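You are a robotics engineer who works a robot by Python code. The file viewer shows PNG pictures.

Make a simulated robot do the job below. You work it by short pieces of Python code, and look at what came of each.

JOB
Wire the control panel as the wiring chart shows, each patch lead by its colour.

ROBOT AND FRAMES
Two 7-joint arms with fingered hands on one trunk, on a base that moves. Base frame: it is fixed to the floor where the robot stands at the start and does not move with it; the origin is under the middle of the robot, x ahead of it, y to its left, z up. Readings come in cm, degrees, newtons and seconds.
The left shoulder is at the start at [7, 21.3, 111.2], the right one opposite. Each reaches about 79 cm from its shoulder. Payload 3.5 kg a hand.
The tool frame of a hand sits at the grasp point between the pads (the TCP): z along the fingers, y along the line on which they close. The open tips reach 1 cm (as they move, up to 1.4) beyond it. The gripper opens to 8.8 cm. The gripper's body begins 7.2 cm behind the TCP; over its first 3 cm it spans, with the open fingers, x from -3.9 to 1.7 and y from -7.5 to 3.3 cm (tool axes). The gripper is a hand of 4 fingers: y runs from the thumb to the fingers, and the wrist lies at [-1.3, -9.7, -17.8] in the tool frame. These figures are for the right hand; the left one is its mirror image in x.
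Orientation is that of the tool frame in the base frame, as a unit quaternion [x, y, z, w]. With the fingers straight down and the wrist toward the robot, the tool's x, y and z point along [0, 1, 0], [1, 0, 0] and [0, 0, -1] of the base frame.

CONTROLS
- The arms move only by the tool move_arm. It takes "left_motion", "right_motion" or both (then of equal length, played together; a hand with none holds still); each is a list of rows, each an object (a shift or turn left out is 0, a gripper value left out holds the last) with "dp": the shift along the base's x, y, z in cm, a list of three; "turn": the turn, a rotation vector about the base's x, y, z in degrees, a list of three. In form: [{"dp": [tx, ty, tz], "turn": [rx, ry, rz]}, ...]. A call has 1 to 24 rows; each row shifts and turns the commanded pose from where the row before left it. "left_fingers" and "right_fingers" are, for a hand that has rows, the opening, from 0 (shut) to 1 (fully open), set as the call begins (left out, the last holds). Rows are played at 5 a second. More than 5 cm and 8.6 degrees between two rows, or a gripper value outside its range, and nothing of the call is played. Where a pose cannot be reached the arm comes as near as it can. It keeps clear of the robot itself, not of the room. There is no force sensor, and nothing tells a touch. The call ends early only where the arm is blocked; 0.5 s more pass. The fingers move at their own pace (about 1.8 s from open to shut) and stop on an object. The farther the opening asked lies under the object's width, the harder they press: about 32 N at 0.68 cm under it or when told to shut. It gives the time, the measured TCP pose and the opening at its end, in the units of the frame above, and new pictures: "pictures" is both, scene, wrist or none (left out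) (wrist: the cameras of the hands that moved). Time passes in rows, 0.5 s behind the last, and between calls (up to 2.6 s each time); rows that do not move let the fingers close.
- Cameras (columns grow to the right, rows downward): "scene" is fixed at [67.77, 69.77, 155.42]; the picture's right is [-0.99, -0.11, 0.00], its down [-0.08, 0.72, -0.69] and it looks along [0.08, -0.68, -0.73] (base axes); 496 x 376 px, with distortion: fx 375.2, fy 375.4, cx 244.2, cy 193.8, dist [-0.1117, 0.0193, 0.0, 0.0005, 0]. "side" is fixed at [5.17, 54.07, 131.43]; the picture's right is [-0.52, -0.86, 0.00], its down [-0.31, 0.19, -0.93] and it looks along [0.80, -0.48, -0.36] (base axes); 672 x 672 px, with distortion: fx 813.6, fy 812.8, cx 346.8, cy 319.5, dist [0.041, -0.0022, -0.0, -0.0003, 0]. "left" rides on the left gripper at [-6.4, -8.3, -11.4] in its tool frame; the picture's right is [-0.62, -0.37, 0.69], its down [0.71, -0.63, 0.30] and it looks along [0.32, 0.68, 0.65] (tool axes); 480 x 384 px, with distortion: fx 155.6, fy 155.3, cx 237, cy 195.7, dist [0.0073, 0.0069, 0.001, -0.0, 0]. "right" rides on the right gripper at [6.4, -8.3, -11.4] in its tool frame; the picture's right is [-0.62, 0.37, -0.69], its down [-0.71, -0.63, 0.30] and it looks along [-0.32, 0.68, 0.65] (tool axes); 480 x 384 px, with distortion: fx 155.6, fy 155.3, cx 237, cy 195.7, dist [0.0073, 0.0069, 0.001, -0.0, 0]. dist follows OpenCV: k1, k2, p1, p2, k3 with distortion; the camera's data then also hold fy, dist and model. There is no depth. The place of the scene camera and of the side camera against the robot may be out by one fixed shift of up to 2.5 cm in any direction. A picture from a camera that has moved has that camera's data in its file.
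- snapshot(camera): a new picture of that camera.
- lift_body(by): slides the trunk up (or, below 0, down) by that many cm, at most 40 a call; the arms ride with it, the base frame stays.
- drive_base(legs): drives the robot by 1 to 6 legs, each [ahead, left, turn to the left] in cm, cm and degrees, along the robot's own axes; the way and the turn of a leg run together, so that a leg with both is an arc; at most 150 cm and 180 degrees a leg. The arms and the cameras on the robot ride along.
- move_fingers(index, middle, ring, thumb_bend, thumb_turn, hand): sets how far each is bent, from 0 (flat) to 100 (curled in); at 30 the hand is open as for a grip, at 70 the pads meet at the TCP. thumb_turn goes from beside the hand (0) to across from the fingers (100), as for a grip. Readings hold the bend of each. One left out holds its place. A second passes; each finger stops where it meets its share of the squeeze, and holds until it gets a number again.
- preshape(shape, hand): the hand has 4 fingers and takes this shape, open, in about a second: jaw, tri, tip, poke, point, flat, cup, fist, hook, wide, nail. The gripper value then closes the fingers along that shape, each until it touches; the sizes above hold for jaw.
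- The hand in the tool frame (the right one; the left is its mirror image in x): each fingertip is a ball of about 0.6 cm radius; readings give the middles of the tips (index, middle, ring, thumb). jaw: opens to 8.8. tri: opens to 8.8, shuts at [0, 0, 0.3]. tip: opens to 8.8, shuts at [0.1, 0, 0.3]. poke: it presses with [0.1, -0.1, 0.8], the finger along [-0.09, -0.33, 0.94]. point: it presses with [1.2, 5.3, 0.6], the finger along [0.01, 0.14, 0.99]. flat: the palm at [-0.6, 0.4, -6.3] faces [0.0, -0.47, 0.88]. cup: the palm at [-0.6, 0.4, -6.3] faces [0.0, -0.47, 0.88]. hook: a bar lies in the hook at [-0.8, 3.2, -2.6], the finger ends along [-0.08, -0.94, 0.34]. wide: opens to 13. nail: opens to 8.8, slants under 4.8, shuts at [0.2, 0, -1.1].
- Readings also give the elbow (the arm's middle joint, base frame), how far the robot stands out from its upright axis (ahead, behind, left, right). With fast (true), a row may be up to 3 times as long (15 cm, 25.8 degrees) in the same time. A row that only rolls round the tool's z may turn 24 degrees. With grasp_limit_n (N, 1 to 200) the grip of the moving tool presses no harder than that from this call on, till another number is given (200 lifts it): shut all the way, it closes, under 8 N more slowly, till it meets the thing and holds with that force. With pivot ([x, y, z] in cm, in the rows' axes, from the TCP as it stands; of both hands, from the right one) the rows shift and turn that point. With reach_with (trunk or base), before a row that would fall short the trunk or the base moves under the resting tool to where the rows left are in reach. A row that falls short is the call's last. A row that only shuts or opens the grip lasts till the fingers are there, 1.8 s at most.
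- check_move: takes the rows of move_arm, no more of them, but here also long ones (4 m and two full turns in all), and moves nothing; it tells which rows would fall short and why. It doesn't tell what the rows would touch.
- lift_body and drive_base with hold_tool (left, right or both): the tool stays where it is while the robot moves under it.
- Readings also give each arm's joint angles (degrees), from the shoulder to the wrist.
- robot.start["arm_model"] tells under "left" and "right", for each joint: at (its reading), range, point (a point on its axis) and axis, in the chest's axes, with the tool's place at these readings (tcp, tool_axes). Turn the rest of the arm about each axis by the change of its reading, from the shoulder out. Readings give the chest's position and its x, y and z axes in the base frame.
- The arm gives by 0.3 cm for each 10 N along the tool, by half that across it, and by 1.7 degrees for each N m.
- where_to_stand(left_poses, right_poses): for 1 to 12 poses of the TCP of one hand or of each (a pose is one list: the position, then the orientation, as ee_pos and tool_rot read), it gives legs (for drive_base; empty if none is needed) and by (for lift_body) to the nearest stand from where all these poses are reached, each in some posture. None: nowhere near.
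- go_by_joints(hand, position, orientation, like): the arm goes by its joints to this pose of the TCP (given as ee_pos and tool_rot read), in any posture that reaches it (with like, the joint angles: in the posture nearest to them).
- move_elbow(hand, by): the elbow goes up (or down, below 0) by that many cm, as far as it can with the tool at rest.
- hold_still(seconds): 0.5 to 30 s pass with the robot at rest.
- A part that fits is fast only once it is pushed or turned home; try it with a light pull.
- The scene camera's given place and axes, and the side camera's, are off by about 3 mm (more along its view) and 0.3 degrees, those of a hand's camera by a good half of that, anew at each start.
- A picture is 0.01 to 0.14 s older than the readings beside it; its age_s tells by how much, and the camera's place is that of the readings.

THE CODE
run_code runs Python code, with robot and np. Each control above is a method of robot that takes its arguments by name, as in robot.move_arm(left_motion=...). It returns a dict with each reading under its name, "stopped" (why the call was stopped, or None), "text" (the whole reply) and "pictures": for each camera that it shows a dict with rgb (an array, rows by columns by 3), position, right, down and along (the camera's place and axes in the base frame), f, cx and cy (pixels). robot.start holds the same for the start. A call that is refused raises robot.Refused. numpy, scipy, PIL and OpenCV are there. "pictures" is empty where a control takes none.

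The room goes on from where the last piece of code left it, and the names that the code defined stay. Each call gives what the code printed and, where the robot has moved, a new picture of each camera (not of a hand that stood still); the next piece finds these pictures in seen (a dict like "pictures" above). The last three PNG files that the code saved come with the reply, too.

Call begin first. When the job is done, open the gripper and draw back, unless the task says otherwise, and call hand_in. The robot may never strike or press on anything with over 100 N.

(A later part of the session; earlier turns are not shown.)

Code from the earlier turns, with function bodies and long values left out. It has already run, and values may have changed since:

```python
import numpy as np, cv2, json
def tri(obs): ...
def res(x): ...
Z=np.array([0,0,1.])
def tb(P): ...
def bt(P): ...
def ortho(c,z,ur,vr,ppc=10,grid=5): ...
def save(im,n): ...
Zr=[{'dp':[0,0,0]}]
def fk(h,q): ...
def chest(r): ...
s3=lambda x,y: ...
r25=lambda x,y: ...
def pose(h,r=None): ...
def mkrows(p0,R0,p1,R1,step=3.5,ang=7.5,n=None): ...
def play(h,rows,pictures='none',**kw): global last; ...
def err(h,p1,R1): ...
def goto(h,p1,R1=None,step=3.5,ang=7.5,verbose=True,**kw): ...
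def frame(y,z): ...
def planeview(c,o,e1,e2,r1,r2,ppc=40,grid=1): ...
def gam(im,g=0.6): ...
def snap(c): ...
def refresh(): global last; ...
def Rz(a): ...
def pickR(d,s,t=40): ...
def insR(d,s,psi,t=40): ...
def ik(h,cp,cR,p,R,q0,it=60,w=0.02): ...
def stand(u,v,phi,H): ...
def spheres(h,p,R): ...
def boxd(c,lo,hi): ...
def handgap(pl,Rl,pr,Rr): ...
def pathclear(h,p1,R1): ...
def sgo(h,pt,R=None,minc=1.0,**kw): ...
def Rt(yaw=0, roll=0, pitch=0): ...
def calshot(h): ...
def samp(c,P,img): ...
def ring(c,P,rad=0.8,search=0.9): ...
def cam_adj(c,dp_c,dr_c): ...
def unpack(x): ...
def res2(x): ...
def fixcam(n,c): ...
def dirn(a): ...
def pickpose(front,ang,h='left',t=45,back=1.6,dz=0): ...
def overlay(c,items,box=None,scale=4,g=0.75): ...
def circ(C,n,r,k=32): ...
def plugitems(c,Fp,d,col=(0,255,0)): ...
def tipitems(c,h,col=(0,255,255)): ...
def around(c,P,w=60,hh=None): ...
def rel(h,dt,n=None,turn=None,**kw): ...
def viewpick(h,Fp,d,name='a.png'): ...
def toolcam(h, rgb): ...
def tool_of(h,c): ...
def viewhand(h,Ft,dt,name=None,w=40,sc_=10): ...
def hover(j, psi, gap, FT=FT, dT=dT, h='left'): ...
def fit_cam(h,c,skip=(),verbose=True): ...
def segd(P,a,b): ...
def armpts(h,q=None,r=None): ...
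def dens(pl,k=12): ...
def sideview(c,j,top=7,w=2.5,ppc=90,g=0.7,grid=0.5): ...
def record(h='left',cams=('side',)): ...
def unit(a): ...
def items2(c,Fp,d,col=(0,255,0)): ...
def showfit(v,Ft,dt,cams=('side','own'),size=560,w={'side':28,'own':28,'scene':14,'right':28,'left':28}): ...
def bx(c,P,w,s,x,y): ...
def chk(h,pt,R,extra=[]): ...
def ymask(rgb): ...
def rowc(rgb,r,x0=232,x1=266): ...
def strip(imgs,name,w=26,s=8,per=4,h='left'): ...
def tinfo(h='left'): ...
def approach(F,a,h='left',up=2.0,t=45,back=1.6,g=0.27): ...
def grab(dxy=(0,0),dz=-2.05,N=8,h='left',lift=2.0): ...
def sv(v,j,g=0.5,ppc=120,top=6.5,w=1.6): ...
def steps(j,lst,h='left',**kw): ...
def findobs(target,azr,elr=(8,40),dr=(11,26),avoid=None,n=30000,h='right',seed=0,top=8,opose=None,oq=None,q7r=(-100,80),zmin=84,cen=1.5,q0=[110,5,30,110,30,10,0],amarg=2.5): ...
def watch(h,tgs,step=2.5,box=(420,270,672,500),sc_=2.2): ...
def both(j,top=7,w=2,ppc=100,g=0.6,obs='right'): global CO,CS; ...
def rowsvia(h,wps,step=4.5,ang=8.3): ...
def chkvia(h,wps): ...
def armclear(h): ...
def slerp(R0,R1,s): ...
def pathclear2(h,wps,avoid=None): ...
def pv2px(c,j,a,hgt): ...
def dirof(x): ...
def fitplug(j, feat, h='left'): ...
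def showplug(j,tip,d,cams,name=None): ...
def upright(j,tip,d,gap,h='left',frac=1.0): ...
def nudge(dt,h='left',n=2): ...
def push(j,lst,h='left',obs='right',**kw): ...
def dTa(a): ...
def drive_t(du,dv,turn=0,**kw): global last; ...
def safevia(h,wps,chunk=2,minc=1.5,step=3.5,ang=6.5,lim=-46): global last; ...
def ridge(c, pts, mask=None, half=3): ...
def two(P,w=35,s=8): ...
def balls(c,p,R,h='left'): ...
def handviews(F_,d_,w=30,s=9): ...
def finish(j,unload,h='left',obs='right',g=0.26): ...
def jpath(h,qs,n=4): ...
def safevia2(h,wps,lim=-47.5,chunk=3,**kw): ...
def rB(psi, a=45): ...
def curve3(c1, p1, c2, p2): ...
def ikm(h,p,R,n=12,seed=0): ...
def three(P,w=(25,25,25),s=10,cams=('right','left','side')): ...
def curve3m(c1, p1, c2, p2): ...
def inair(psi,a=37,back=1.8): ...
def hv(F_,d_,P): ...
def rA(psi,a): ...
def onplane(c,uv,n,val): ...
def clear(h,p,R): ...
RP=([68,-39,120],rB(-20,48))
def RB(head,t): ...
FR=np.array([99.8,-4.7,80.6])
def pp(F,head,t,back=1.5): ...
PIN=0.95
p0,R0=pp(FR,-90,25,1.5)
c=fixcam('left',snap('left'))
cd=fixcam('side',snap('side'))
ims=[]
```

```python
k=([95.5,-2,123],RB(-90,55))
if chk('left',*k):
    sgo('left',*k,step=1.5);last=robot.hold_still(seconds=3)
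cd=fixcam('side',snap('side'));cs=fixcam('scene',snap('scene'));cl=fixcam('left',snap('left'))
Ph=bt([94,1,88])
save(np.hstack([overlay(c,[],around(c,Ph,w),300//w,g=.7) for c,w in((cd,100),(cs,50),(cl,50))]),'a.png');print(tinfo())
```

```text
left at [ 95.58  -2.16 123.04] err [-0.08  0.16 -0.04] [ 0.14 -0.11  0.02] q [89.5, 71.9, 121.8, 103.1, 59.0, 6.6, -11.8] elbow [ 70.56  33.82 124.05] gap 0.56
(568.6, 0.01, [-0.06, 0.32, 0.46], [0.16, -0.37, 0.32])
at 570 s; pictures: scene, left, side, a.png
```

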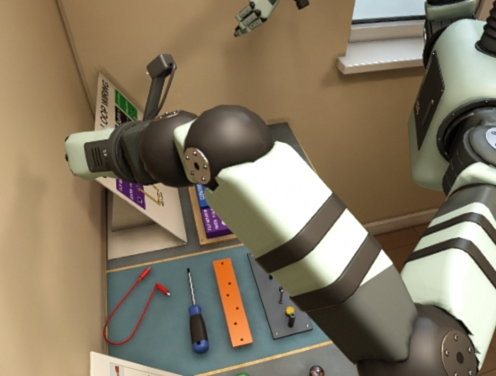

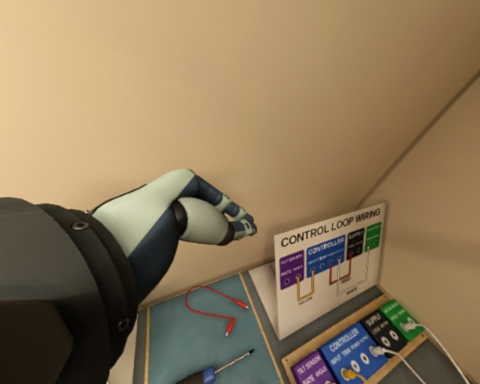

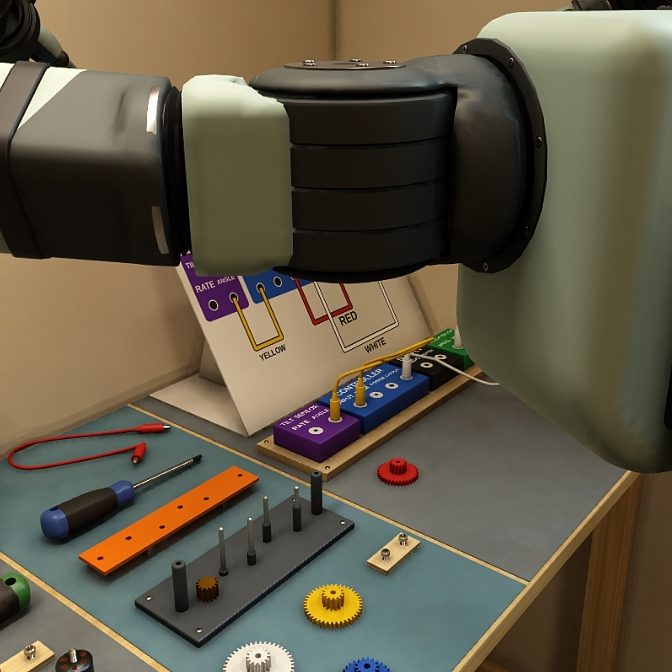

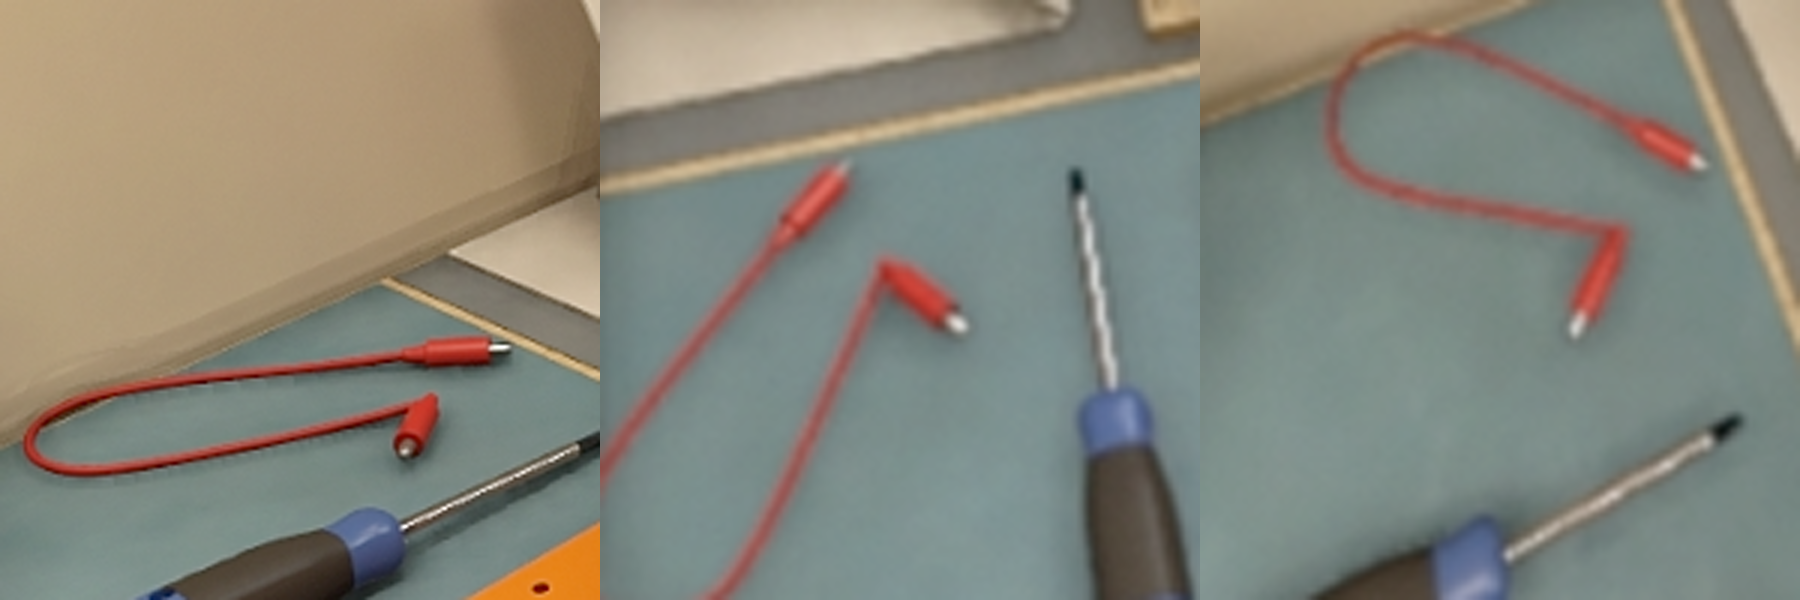

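```python
last=robot.preshape(shape='nail',hand='left')
RV=RB(-90,10);sgo('left',[93,-3,104],RV);sgo('left',[93,-2,91],RV)
ims=[]
for g in(0.25,0.12,0.0):
    play('left',Zr*5,left_fingers=g,grasp_limit_n=5);print(g,last['left_finger_gap'],last['left_fingertips'],last['left_bend'])
    c=toolcam('left',snap('left')['rgb']);cd=fixcam('side',snap('side'))
    ims.append(np.vstack([overlay(c,balls(c,np.zeros(3),np.eye(3)),around(c,np.zeros(3),45),5,g=.55),overlay(cd,[],around(cd,pose('left')[0],45),5,g=.55)]))
save(np.hstack(ims),'a.png')
cl=fixcam('left',snap('left'));cs=fixcam('scene',snap('scene'))
save(np.hstack([ortho(c,80.6,(88,108),(-13,12),22,2) for c in(cl,cd,cs)]),'b.png')
```

```text
left at [ 93.16  -2.99 103.83] err [-0.16 -0.01  0.17] [0.01 0.66 0.08] q [103.3, 51.7, 83.0, 103.9, 76.1, 27.1, -8.5] elbow [ 75.66  24.67 127.24] gap 7.8
left at [92.8  -2.16 90.86] err [0.2  0.16 0.14] [ 0.   -0.32  0.23] q [91.5, 51.8, 70.2, 100.6, 52.1, 35.9, -16.0] elbow [ 75.71  24.66 122.61] gap 7.92
0.25 2.26 [[-0.22, 1.72, -1.11], [0.71, -0.29, -3.91], [2.1, -0.55, -4.65], [-0.16, -1.9, -1.17]] [71.0, 93.0, 95.0, 50.0, 100.0]
0.12 1.0 [[-0.28, 1.11, -0.95], [0.67, -0.34, -4.05], [2.07, -0.67, -4.66], [-0.19, -1.23, -1.13]] [73.0, 93.0, 95.0, 50.0, 100.0]
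0.0 0.01 [[-0.29, 0.3, -1.06], [0.66, -0.28, -4.66], [2.19, -0.46, -5.27], [-0.19, -0.51, -1.19]] [76.0, 99.0, 100.0, 55.0, 100.0]
at 583 s; pictures: scene, left, side, a.png, b.png
```

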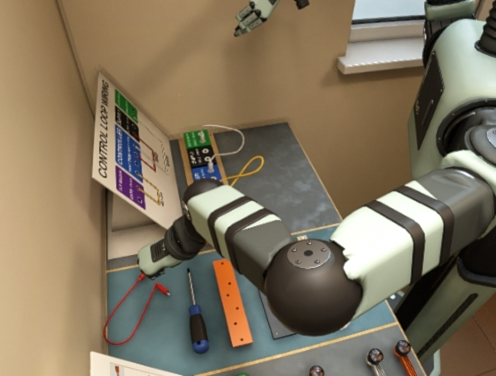

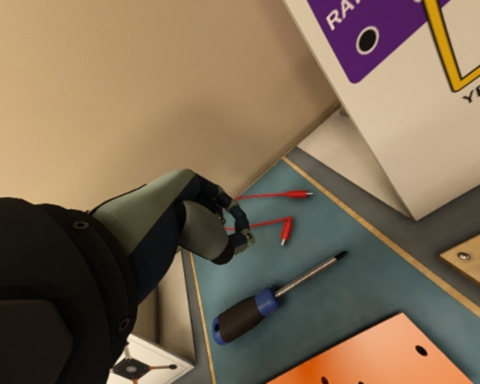

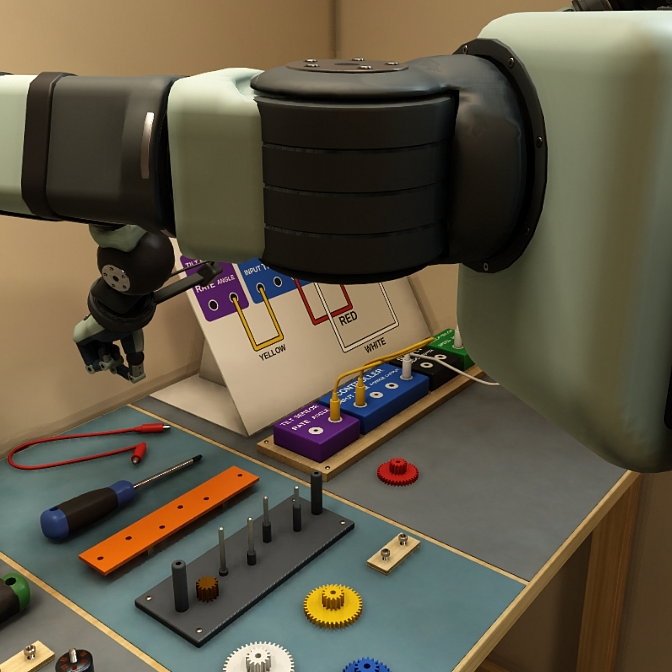

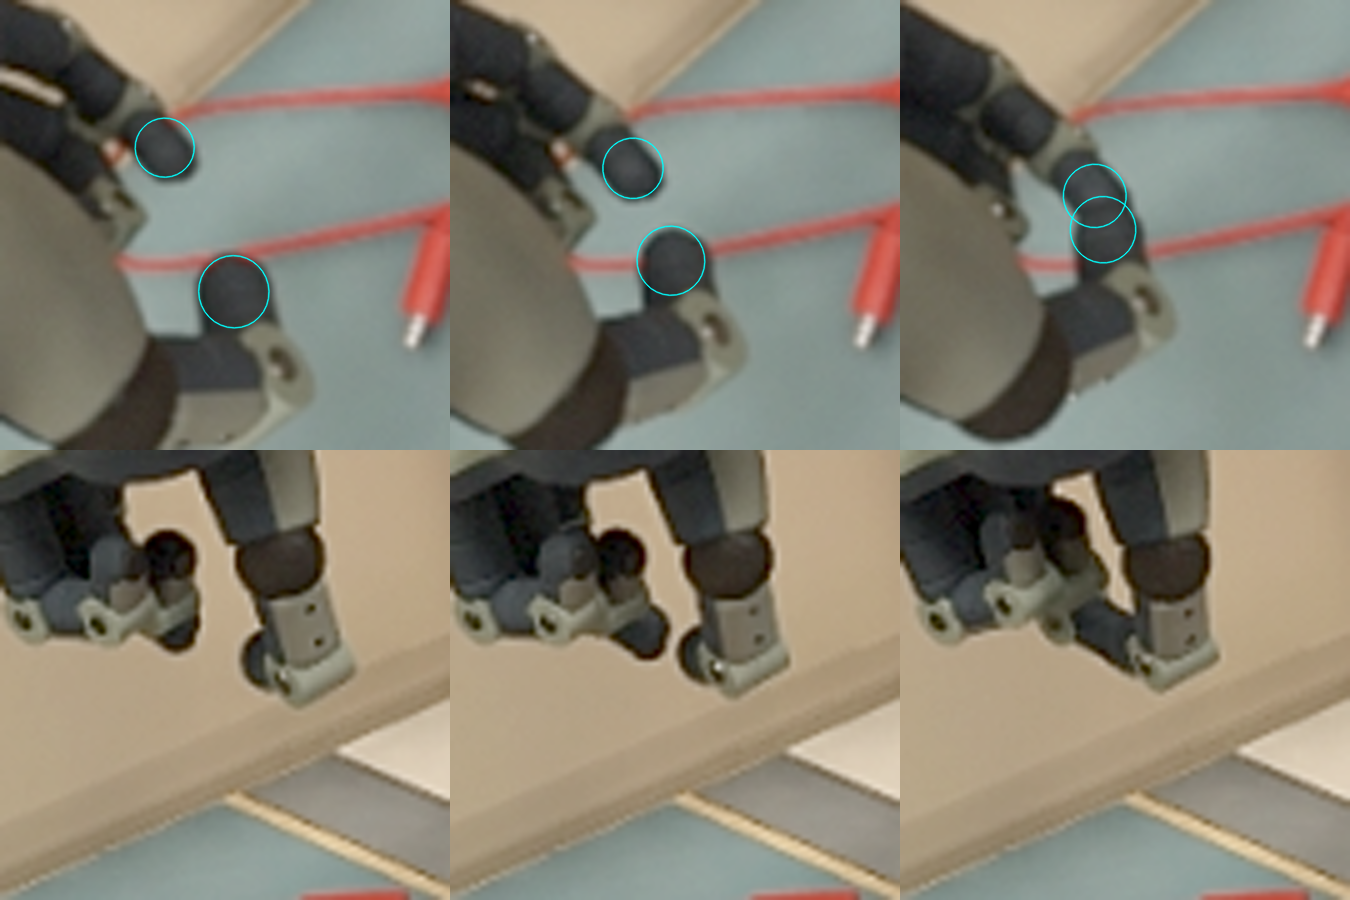

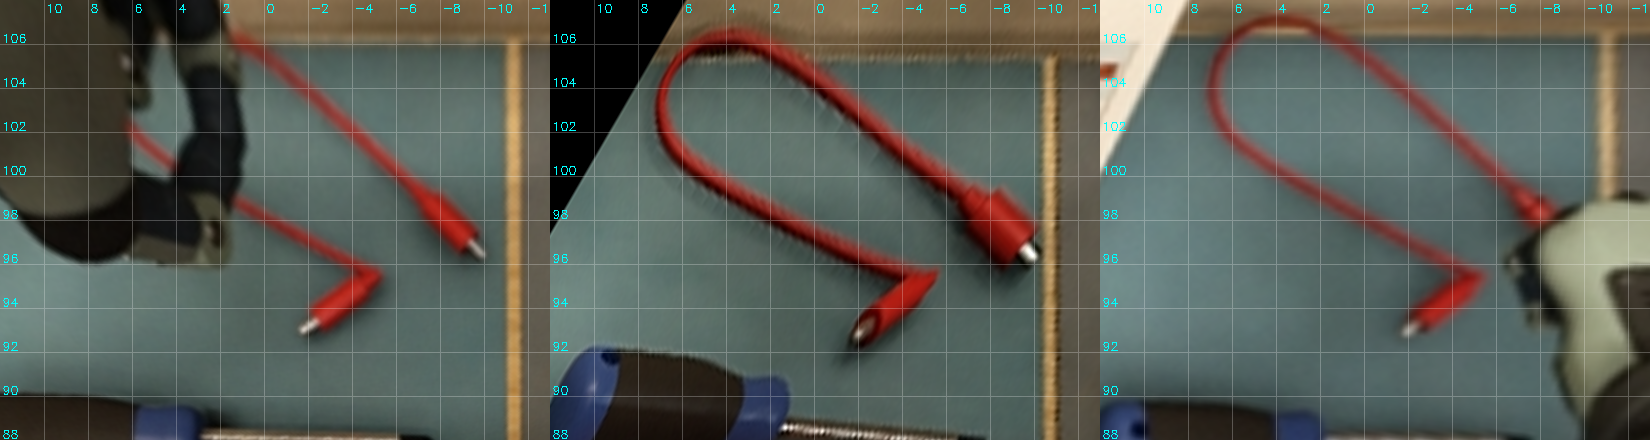

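```python
RP2=([72,-40,136],rB(-20,62));print(pathclear2('right',[RP2]));tx=chkvia('right',[RP2]);print(tx)
if tx.startswith('every'): safevia2('right',[RP2],lim=-46)
NT=np.array([-0.2,-0.08,-1.13])
def npose(F,head,back=1.5): R=RB(head,0);return tb(bt(F)-dirn(head)*back-R@NT),R
FR=np.array([96.95,-9.35,80.6]);aR=-131
p0,R0=npose(FR,aR);print(p0,clear('left',bt(p0+[0,0,1.5]),R0))
CAR=[([97.5,-6,98],RB(-125,0)),([96,-5,121],RB(-115,10)),([80,-6,122],RB(-110,10)),([66,-10,122],RB(-105,5)),([60,-20,121],RB(-100,5)),([59,-28,119],RB(-95,5)),([59.5,-28,100],RB(-80,5)),([60.5,-27,80],RB(-60,0))]
print(robot.check_move(left_motion=rowsvia('left',[(p0,R0)]+CAR,14,25))['text'][:420]);print(pathclear2('left',CAR[:-1]))
q=np.array(last['left_joint angles'])
for p,R in [(p0,R0)]+CAR:
    q,e,m,ps=ik('left',*chest(last),bt(p),R,q);print(np.round(p,1),q.round(),round(e,2),'elbow',tb(ps[3]).round(),'wrist',tb(ps[5]).round())
print(armpts('right').round())
```

```text
{'table': 39.4, 'panel': 36.1, 'wall': 8.9, 'back': 34.5, 'chart': 35.2, 'posts': 44.9, 'chart2': 64.4, 'other': 34.9}
every row is in reach
right at [ 71.87 -40.1  136.05] err [ 0.13  0.1  -0.05] [-0.33  0.23  0.41] [168.6, 8.8, -14.9, 95.7, -57.9, -17.2, -92.7] elbow [ 31.48 -29.98 150.83] worst -30.3
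[98.13 -8.12 79.47] {'table': (0.0, 0), 'panel': (10.1, 17), 'wall': (46.3, 7), 'back': (4.8, 12), 'chart': (3.4, 7), 'posts': (13.0, 17), 'chart2': (14.0, 16)}
left hand would fall short: row 12, 13, 14, 15, 16 (row 12: the arm would meet the robot's body; short by 1.6 cm and 1.0 degrees; no clear posture reaches the last pose from here; it does with the base -7.1 cm ahead and -7.1 to the left; it does with the tool turned by [-9.0, -12.0, 0.0] degrees about the base axes; with reach_with the robot looks for a place from which the rows are in reach)
left fingertips at the l
{'table': 10.0, 'panel': 15.2, 'wall': 20.0, 'back': 5.5, 'chart': 5.9, 'posts': 17.3, 'chart2': 14.2, 'other': 8.1}
[98.1 -8.1 79.5] [ 82.  31.  51.  60.  15.   4. -62.] 0.0 elbow [ 76.  15. 117.] wrist [92. -1. 97.]
[97.5 -6.  98. ] [111.  43.  52.  86.  38.   6. -52.] 0.0 elbow [ 76.  21. 129.] wrist [ 90.   1. 116.]
[ 96  -5 121] [139.  40.  52.  82.  57. -17. -38.] 0.0 elbow [ 71.  23. 140.] wrist [ 89.   3. 138.]
[ 80  -6 122] [153.  44.  62. 119.  70. -11.  -3.] 0.0 elbow [ 67.  26. 143.] wrist [ 72.   1. 139.]
[ 66 -10 122] [160.  23.  77. 132.  74. -24.  32.] 0.0 elbow [ 60.  18. 149.] wrist [ 57.  -5. 140.]
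[ 60 -20 121] [160.  -3.  79. 114.  72. -29.  44.] 0.0 elbow [ 54.   7. 150.] wrist [ 51. -16. 139.]
[ 59 -28 119] [158. -21.  73.  92.  71. -33.  42.] 0.0 elbow [ 51.  -1. 147.] wrist [ 50. -24. 137.]
[ 59.5 -28.  100. ] [122. -23.  68.  88.  84. -10.  65.] 0.36 elbow [ 60.  -7. 136.] wrist [ 56. -26. 121.]
[ 60.5 -27.   80. ] [ 74. -23.  45.  45.  84.   3.  63.] 0.87 elbow [ 62.  -8. 114.] wrist [ 66. -23.  95.]
[[ 30. -16. 123.]
 [ 27. -21. 123.]
 [ 27. -23. 131.]
 [ 31. -30. 151.]
 [ 47. -46. 146.]
 [ 54. -44. 146.]
 [ 59. -42. 144.]]
at 585 s; pictures: scene, right, side
```

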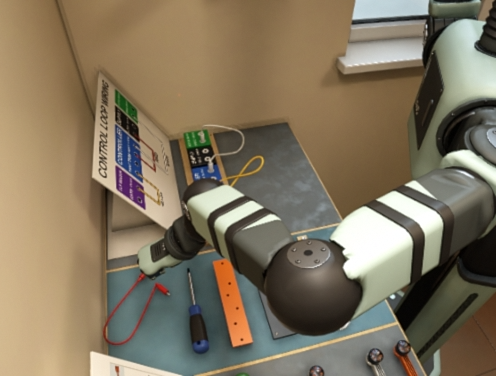

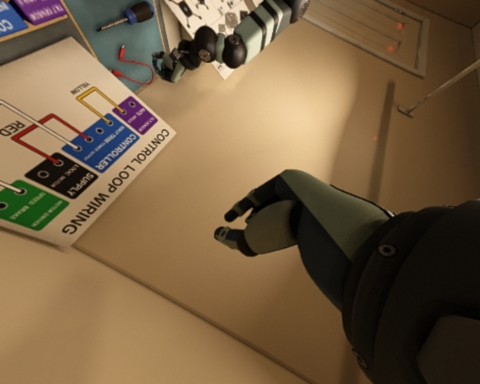

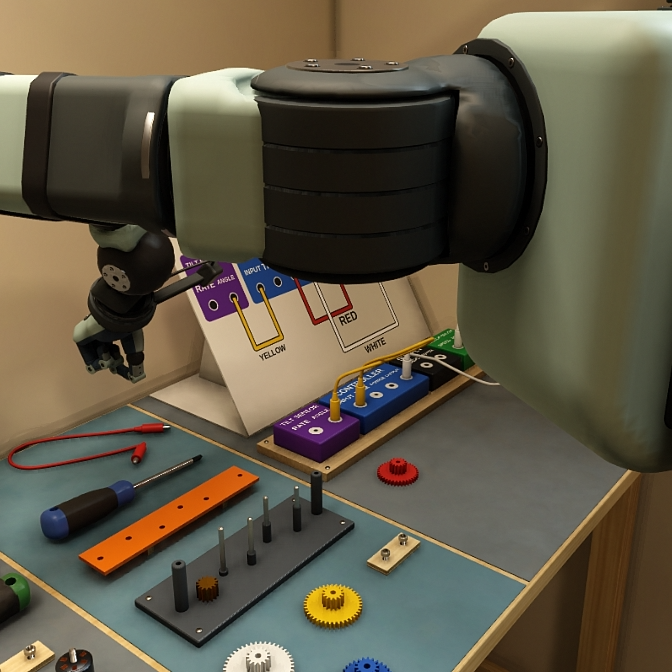

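```python
for name,tail in {
 'a':[([66,-11,122],RB(-115,15)),([60,-21,121],RB(-110,20)),([60,-31,119],RB(-105,25)),([60,-31,100],RB(-90,30)),([61,-30,81],RB(-65,30))],
 'b':[([66,-11,122],RB(-115,15)),([60,-21,121],RB(-115,20)),([60,-31,119],RB(-115,30)),([61,-32,100],RB(-100,40)),([63,-31,88],RB(-75,40)),([63,-30,81],RB(-55,35))],
 'c':[([66,-11,122],RB(-120,15)),([60,-21,121],RB(-125,20)),([60,-31,119],RB(-125,30)),([61,-32,100],RB(-105,30)),([62,-31,81],RB(-90,25))]}.items():
    wps=[(p0,R0)]+CAR[:3]+tail;rows=rowsvia('left',wps,15,25);print(name,len(rows),robot.check_move(left_motion=rows)['text'][:260].split('\n')[0]);print(pathclear2('left',wps[1:-1]))
```

```text
a 15 left hand would fall short: row 13, 14, 15 (row 13: the arm would meet the robot's body; short by 4.9 cm and 4.0 degrees; another posture of the arm reaches the last pose; with reach_with the robot looks for a place from which the rows are in reach)
{'table': 10.0, 'panel': 15.2, 'wall': 24.4, 'back': 5.5, 'chart': 5.9, 'posts': 17.3, 'chart2': 14.2, 'other': 10.2}
b 15 left hand would fall short: row 14, 15 (row 14: joint 2, 5 at its end (1 is at the shoulder); short by 5.0 cm and 10.0 degrees; another posture of the arm reaches the last pose; with reach_with the robot looks for a place from which the rows are in reach)
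{'table': 7.1, 'panel': 10.4, 'wall': 24.4, 'back': 5.5, 'chart': 5.9, 'posts': 16.1, 'chart2': 14.2, 'other': 12.5}
c 15 left hand would fall short: row 15 (row 15: the arm would meet the robot's body; short by 0.4 cm and 0.0 degrees; another posture of the arm reaches the last pose; with reach_with the robot looks for a place from which the rows are in reach)
{'table': 10.0, 'panel': 15.2, 'wall': 24.3, 'back': 5.5, 'chart': 5.9, 'posts': 17.3, 'chart2': 14.2, 'other': 13.4}
at 585 s; pictures: scene, side
```

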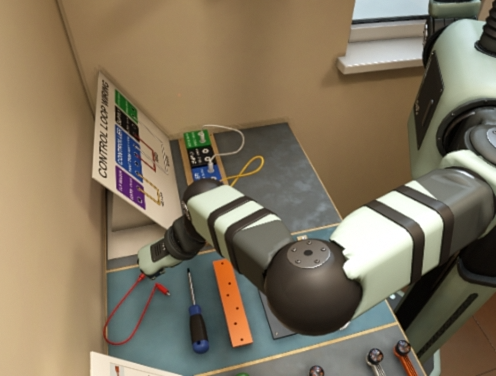

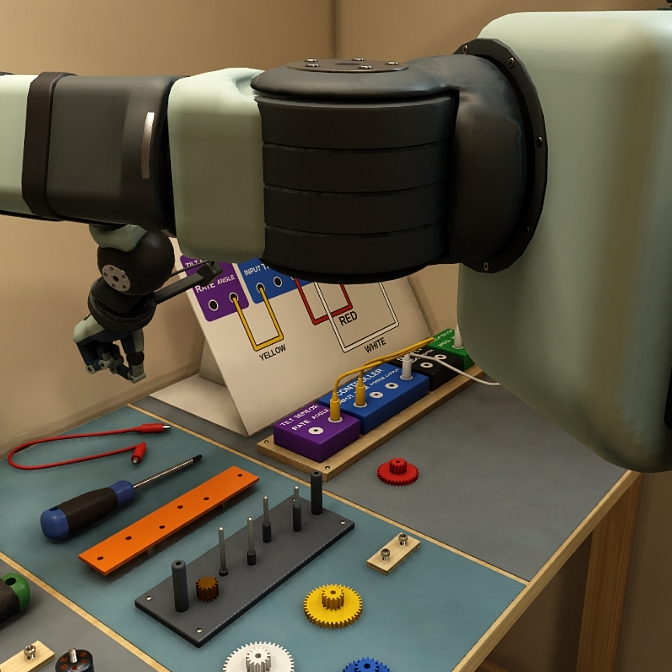

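```python
play('left',Zr*2,left_fingers=0.25)
sgo('left',p0+[-1,1,7],R0);sgo('left',p0+[0,0,2.2],R0,step=2,minc=0.5);refresh()
c=fixcam('left',snap('left'));print('want',p0+[0,0,2.2],'cam says',tb(tool_of('left',c)[0]),tb(pose('left')[0]),tinfo())
cd=fixcam('side',snap('side'))
save(np.hstack([overlay(k,items2(k,bt(FR),dirn(aR)),around(k,bt(FR+[1,1,0.5]),35),10) for k in(c,cd)]),'a.png')
```

```text
left at [97.05 -6.86 86.58] err [ 0.08 -0.26 -0.11] [ 0.31  0.2  -0.31] q [88.9, 42.6, 61.3, 77.7, 26.8, 10.6, -66.5] elbow [ 76.64  20.16 121.  ] gap 2.18
left at [98.2  -7.99 81.61] err [-0.08 -0.13  0.06] [-0.19 -0.17  0.27] q [81.9, 35.1, 59.5, 64.6, 21.0, 6.4, -67.7] elbow [ 76.13  16.84 117.57] gap 2.18
want [98.13 -8.12 81.67] cam says [98.12 -8.1  81.65] [98.23 -7.99 81.62] (590.5, 2.18, [-0.17, 1.69, -1.06], [-0.15, -1.89, -1.08])
at 591 s; pictures: scene, left, side, a.png
```

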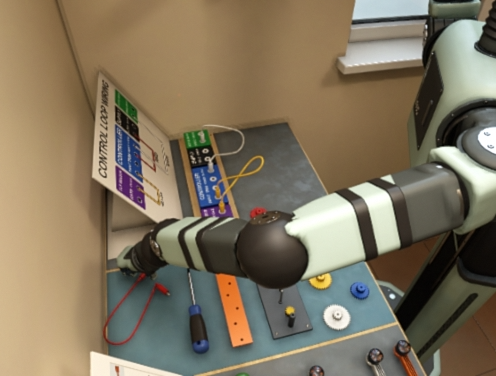

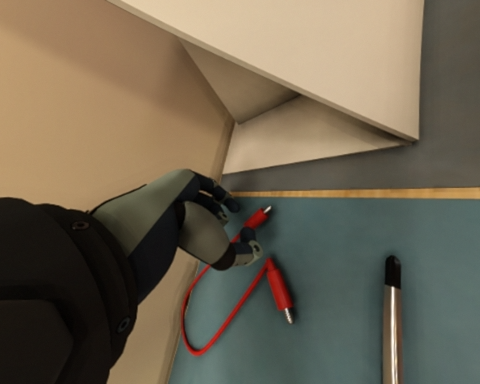

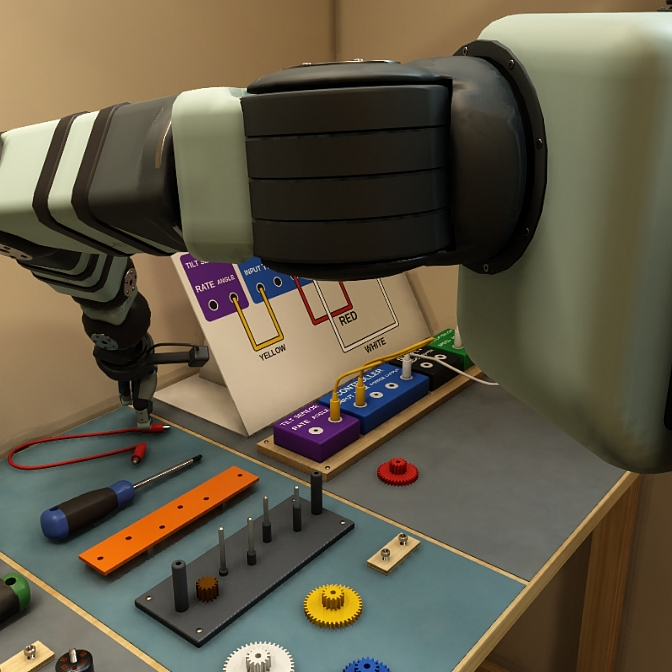

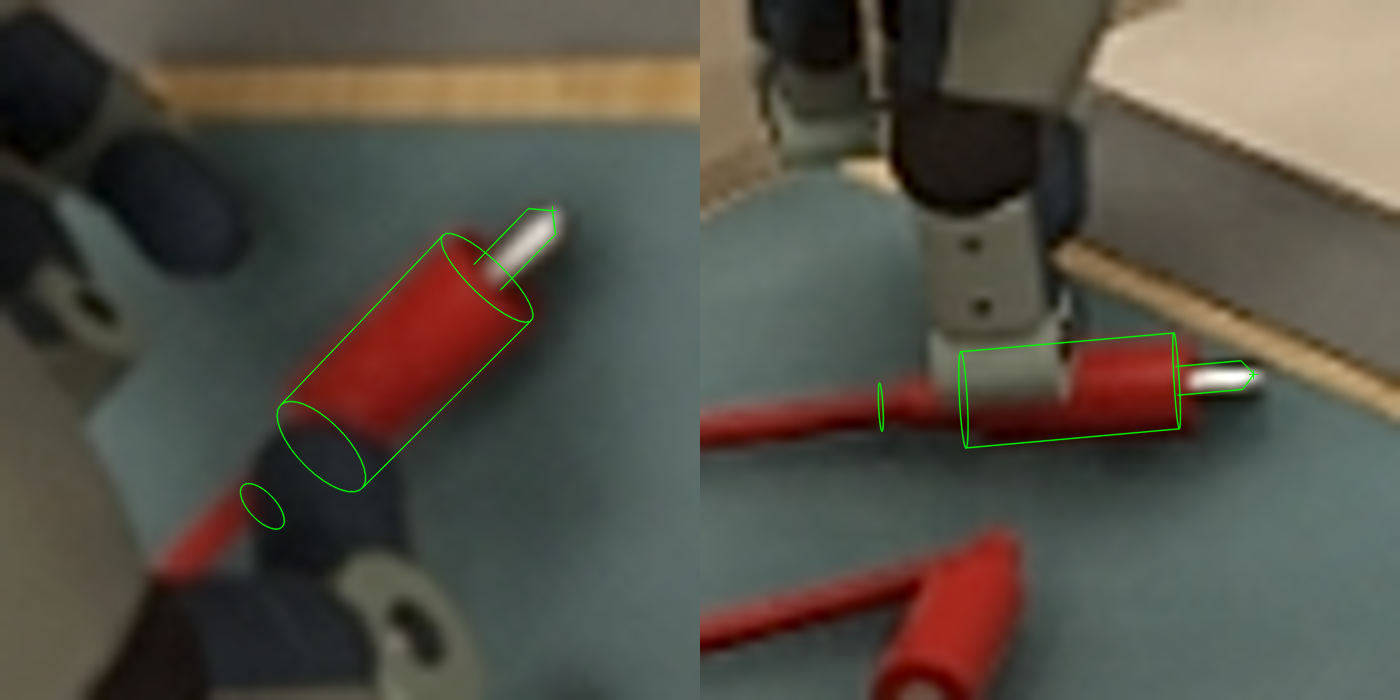

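```python
def look2(P,w=28):
    c=toolcam('left',snap('left')['rgb']);cd=fixcam('side',snap('side'))
    return np.vstack([overlay(c,[],around(c,np.array([0,0,-1.]),w),8,g=.55),overlay(cd,[],around(cd,P,w),8,g=.55)])
play('left',Zr*2,left_fingers=0.21)
ims=[]
nudge([-0.03,-0.06,-2.2],n=4);print(tb(pose('left')[0]),tinfo());ims.append(look2(pose('left')[0]+Z))
play('left',Zr*8,left_fingers=0,grasp_limit_n=5);print(tb(pose('left')[0]),tinfo());ims.append(look2(pose('left')[0]+Z))
nudge([0,0,2.4],n=3);print(tb(pose('left')[0]),tinfo());ims.append(look2(pose('left')[0]+Z))
save(np.hstack(ims),'a.png')
```

```text
[98.26 -8.27 79.6 ] (592.6, 1.82, [-0.17, 1.46, -1.14], [-0.2, -1.63, -1.21])
[98.19 -8.18 79.37] (594.6, 0.9, [-0.27, 0.91, -1.12], [-0.17, -1.21, -1.14])
[98.14 -8.26 81.88] (595.9, 0.77, [-0.29, 0.87, -1.02], [-0.17, -1.21, -1.14])
at 596 s; pictures: scene, left, side, a.png
```

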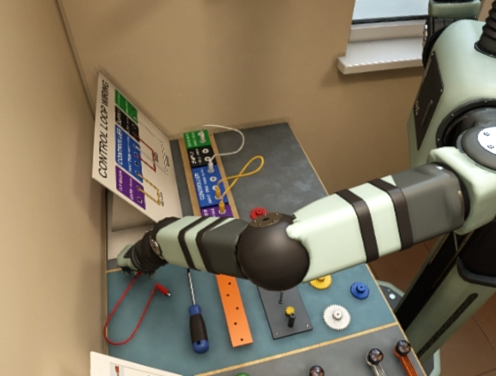

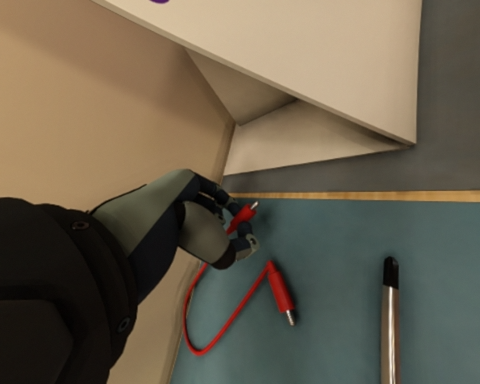

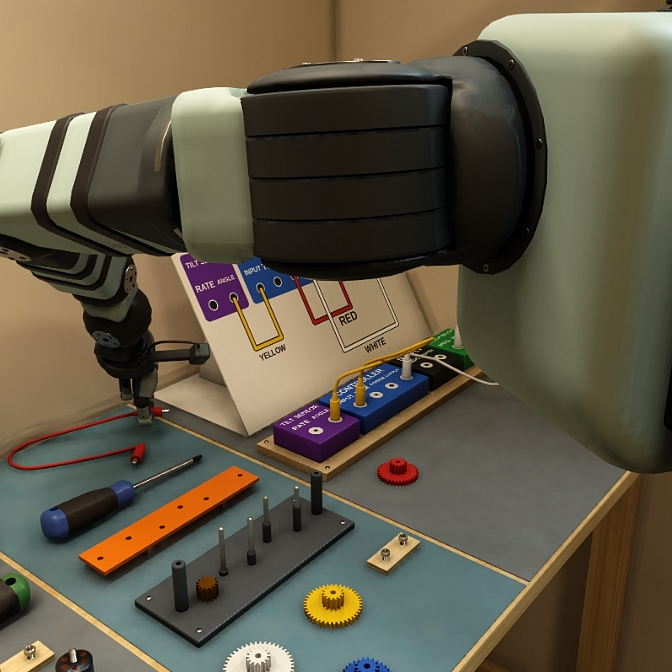

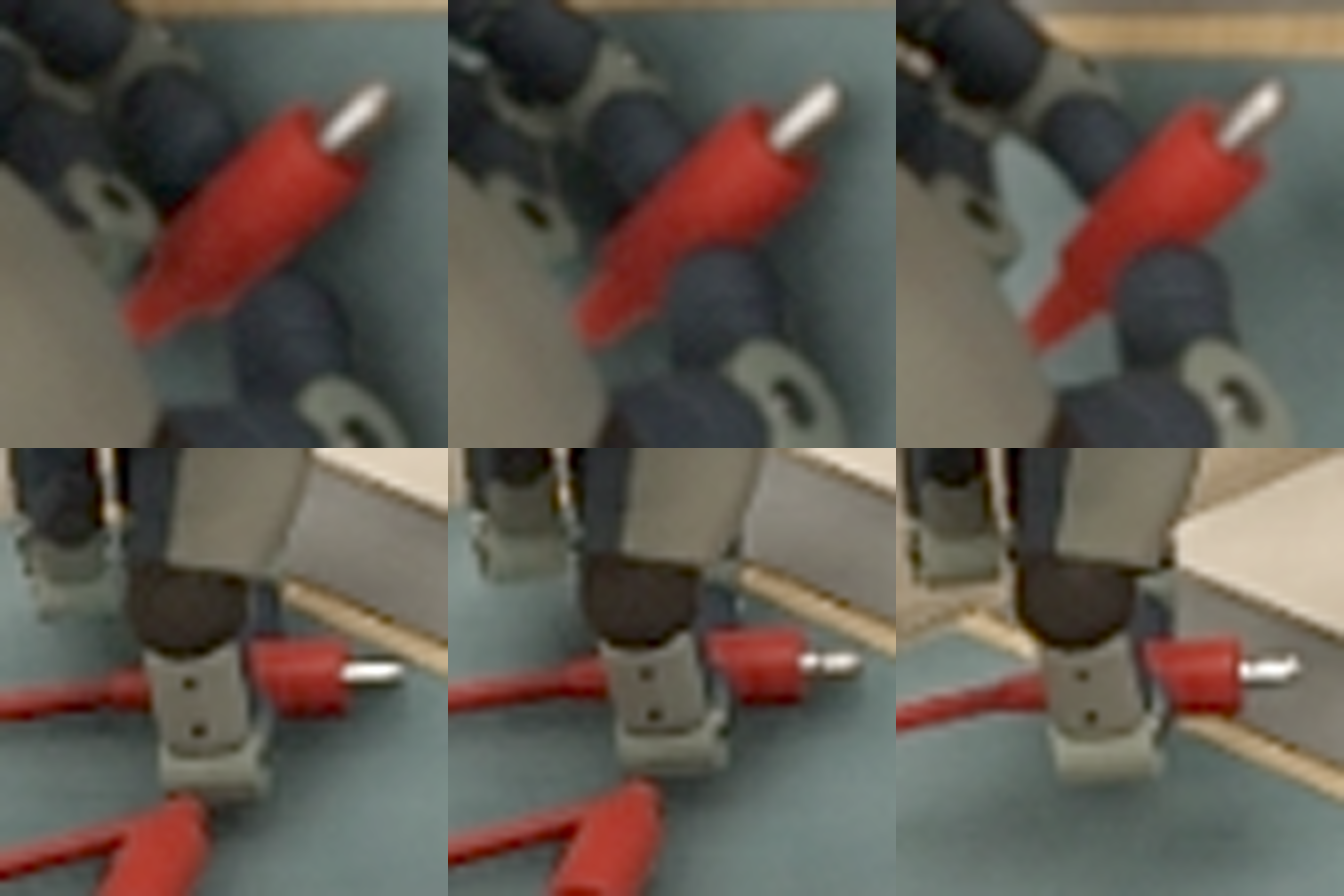

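```python
nudge([-0.3,0.6,3],n=4);ims=[]
for i in range(3):
    ims.append(look2(pose('left')[0]+Z));print(tinfo())
    if i<2: last=robot.hold_still(seconds=12)
save(np.hstack(ims),'a.png')
```

```text
(597.5, 0.78, [-0.26, 0.8, -1.02], [-0.17, -1.21, -1.14])
(610.0, 0.78, [-0.3, 0.81, -1.11], [-0.17, -1.21, -1.14])
(622.3, 0.79, [-0.3, 0.81, -1.11], [-0.17, -1.21, -1.14])
at 622 s; pictures: scene, left, side, a.png
```

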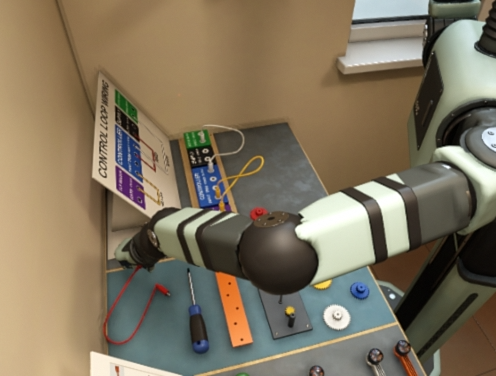

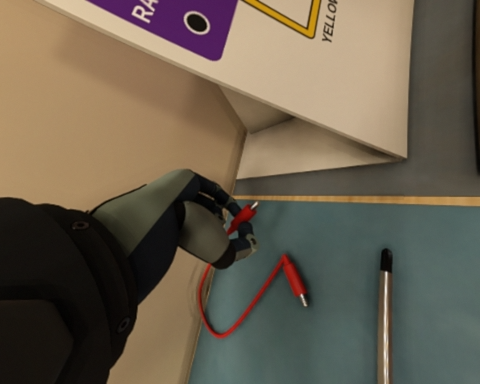

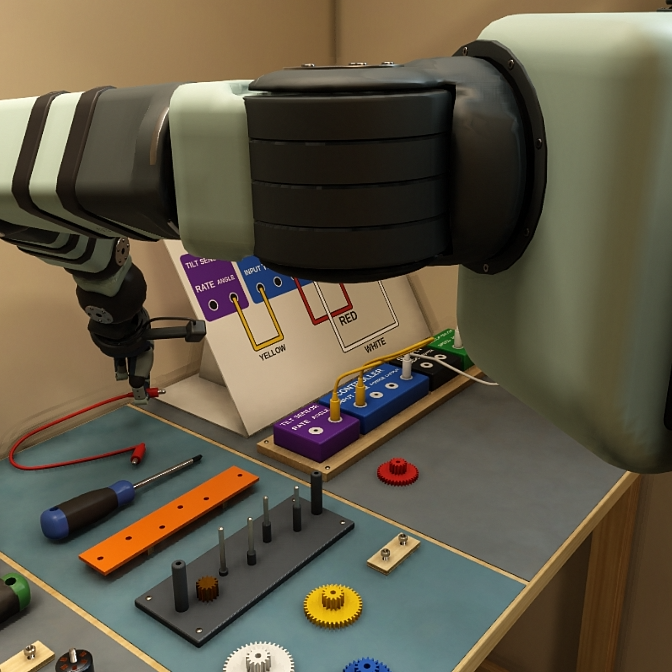

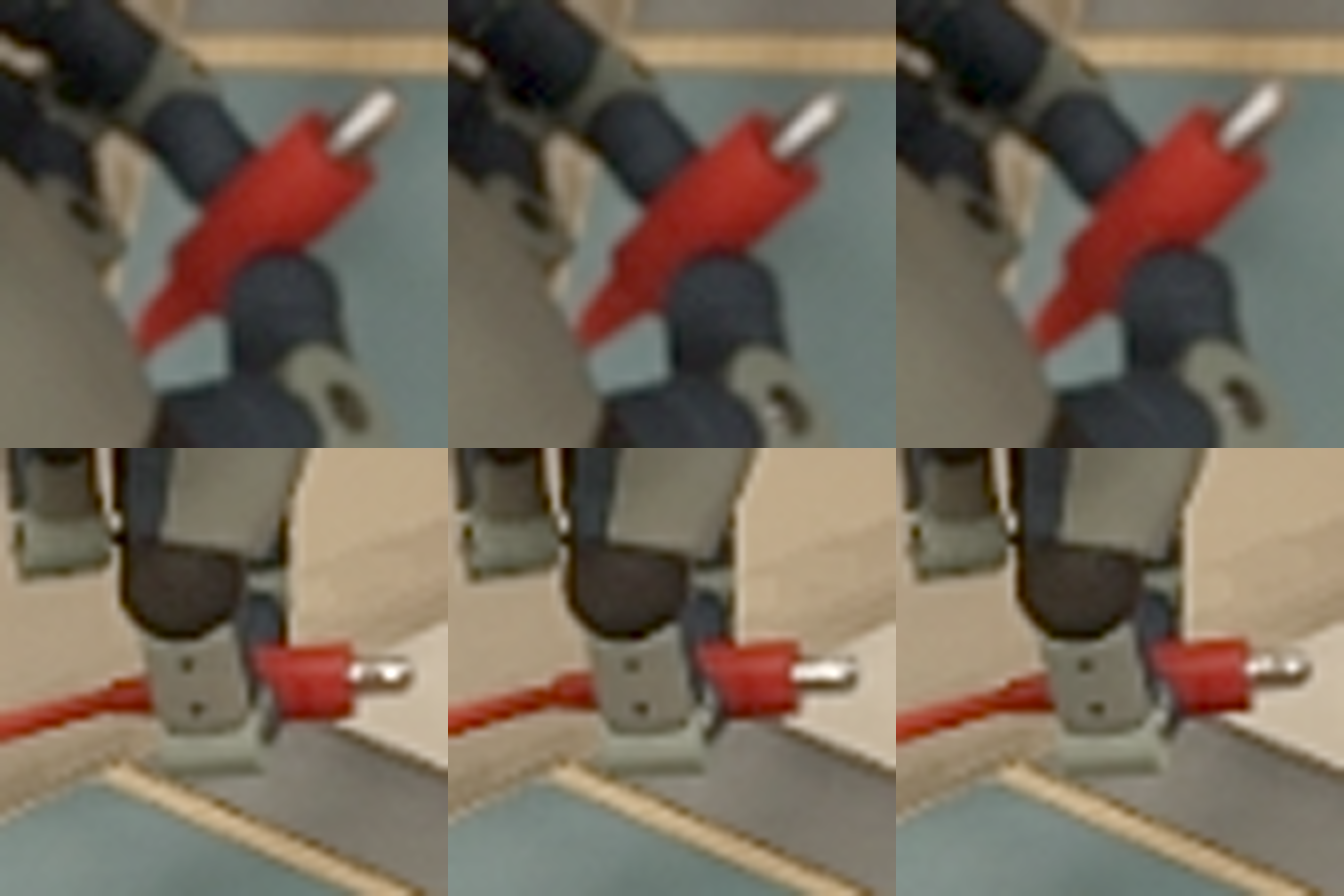

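```python
ims=[]
for k,st in [(([98.5,-6,97],RB(-128,15)),2),(([98,-5.5,109],RB(-122,30)),2),(([97,-5.5,121],RB(-118,35)),1.2)]:
    if not chk('left',*k): break
    sgo('left',*k,step=st);c=toolcam('left',snap('left')['rgb'])
    ims.append(np.vstack([overlay(c,[],around(c,np.array([0,0,-1.]),27),8,g=.55),cv2.resize(overlay(fixcam('side',snap('side')),[],(0,240,270,510),2),(432,432))]));print(tinfo())
save(np.hstack(ims),'a.png')
```

```text
left at [98.68 -6.13 97.  ] err [-0.18  0.13  0.  ] [-0.29  0.06  0.06] q [96.7, 49.9, 69.7, 76.0, 36.5, -6.7, -62.3] elbow [ 75.56  23.77 124.73] gap 0.79
(624.2, 0.79, [-0.3, 0.81, -1.11], [-0.32, -1.21, -1.19])
left at [ 97.89  -5.45 108.99] err [ 0.11 -0.05  0.01] [ 0.38 -0.27 -0.33] q [107.4, 56.3, 74.8, 78.5, 44.1, -17.8, -49.6] elbow [ 74.36  26.86 127.67] gap 0.79
(626.4, 0.79, [-0.3, 0.81, -1.11], [-0.32, -1.21, -1.19])
left at [ 97.12  -5.33 120.83] err [-0.12 -0.17  0.17] [-0.11  0.08  0.03] q [119.1, 54.3, 80.1, 74.9, 57.4, -22.0, -43.8] elbow [ 73.09  26.66 132.06] gap 0.78
(630.6, 0.78, [-0.3, 0.81, -1.11], [-0.16, -1.24, -1.17])
at 631 s; pictures: scene, left, side, a.png
```

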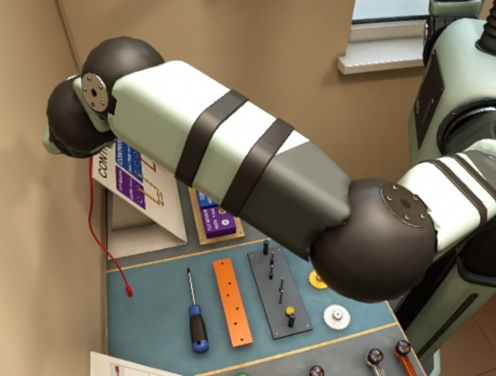

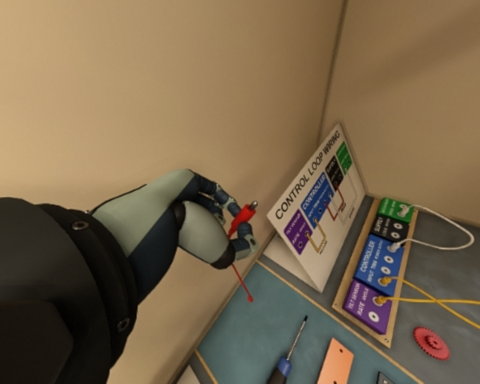

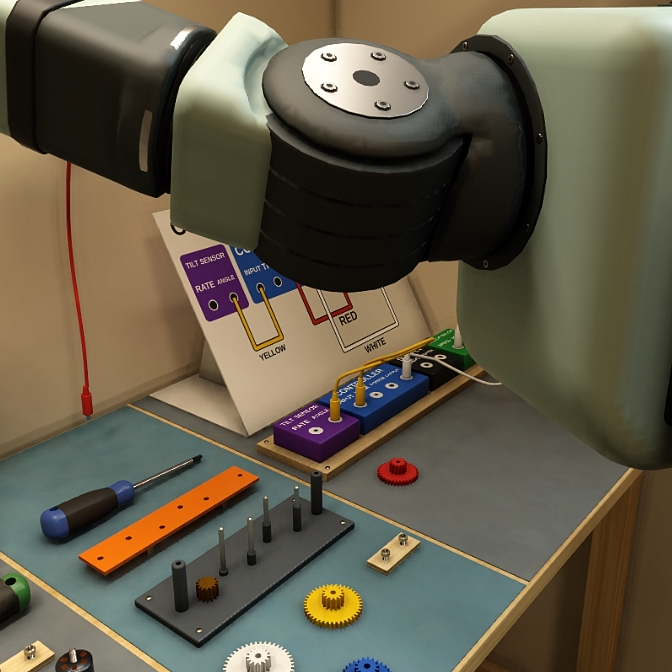

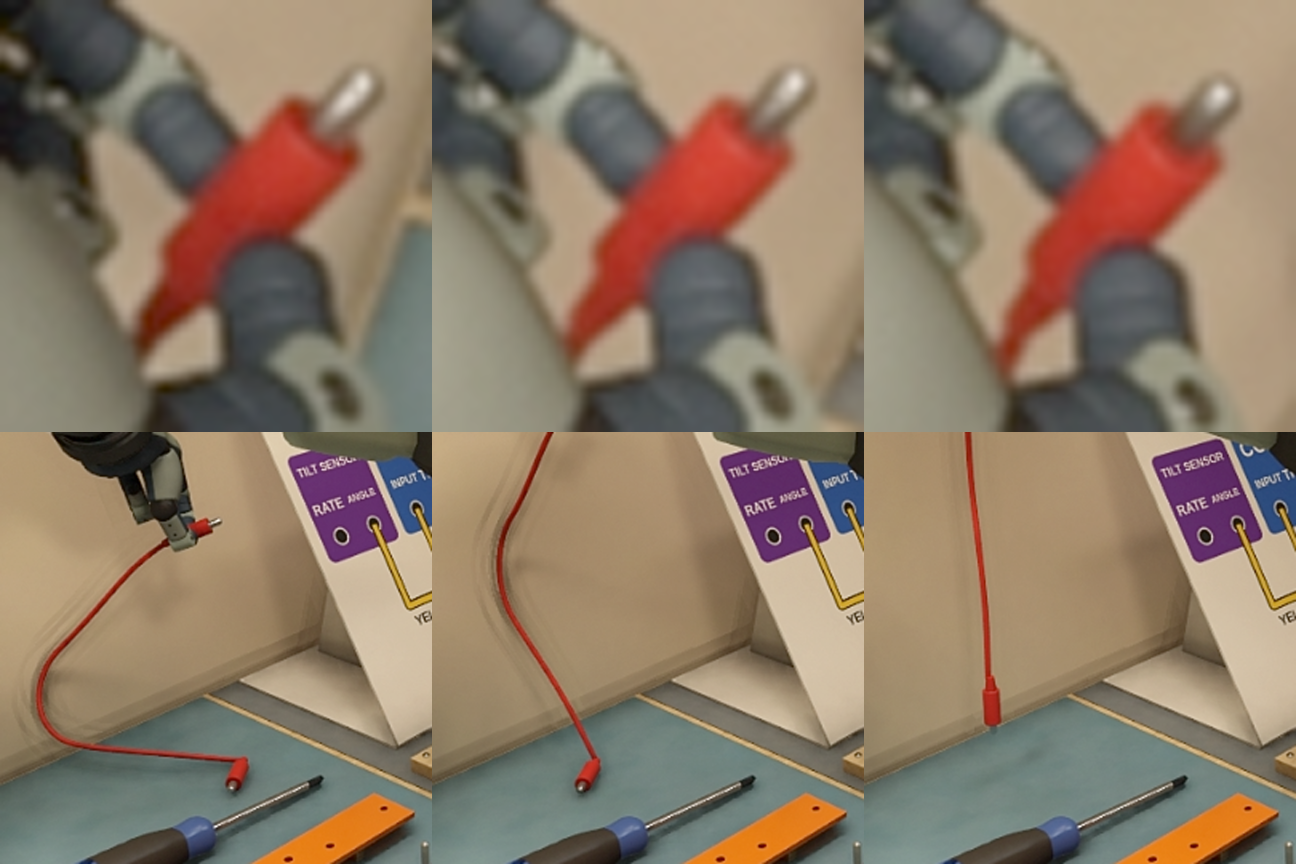

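```python
cd=fixcam('side',seen['side']);cs=fixcam('scene',seen['scene'])
P,e=tri([(cd,(88,420)),(cs,(131.5,297))]);off=tb(P)-tb(pose('left')[0]);print(tb(P),e,off)
H=87.8-off[2];print(H)
CW=[([92,-7,H],RB(-118,30)),([78,-11,H],RB(-118,25)),([65,-14,H],RB(-118,20)),([58,-22,H-2],RB(-118,20)),([58,-34,H-4],RB(-118,25))]
print(pathclear2('left',CW));print(robot.check_move(left_motion=rowsvia('left',CW+[([60,-34,102],RB(-110,30))],8,15))['text'][:300])
```

```text
[100.34  -1.31  83.73] [0.1, 0.1] [  3.22   4.02 -37.1 ]
124.90358404138313
{'table': 39.9, 'panel': 39.4, 'wall': 22.0, 'back': 4.4, 'chart': 12.6, 'posts': 38.6, 'chart2': 17.7, 'other': 9.5}
every row is in reach
left fingertips at the last pose, as now bent (base frame): [[68.9, -10.5, 103.2], [67.8, -7.8, 105.9], [67.6, -6.2, 105.7], [66.9, -10.4, 103.1]]
at 635 s; pictures: scene, side
```

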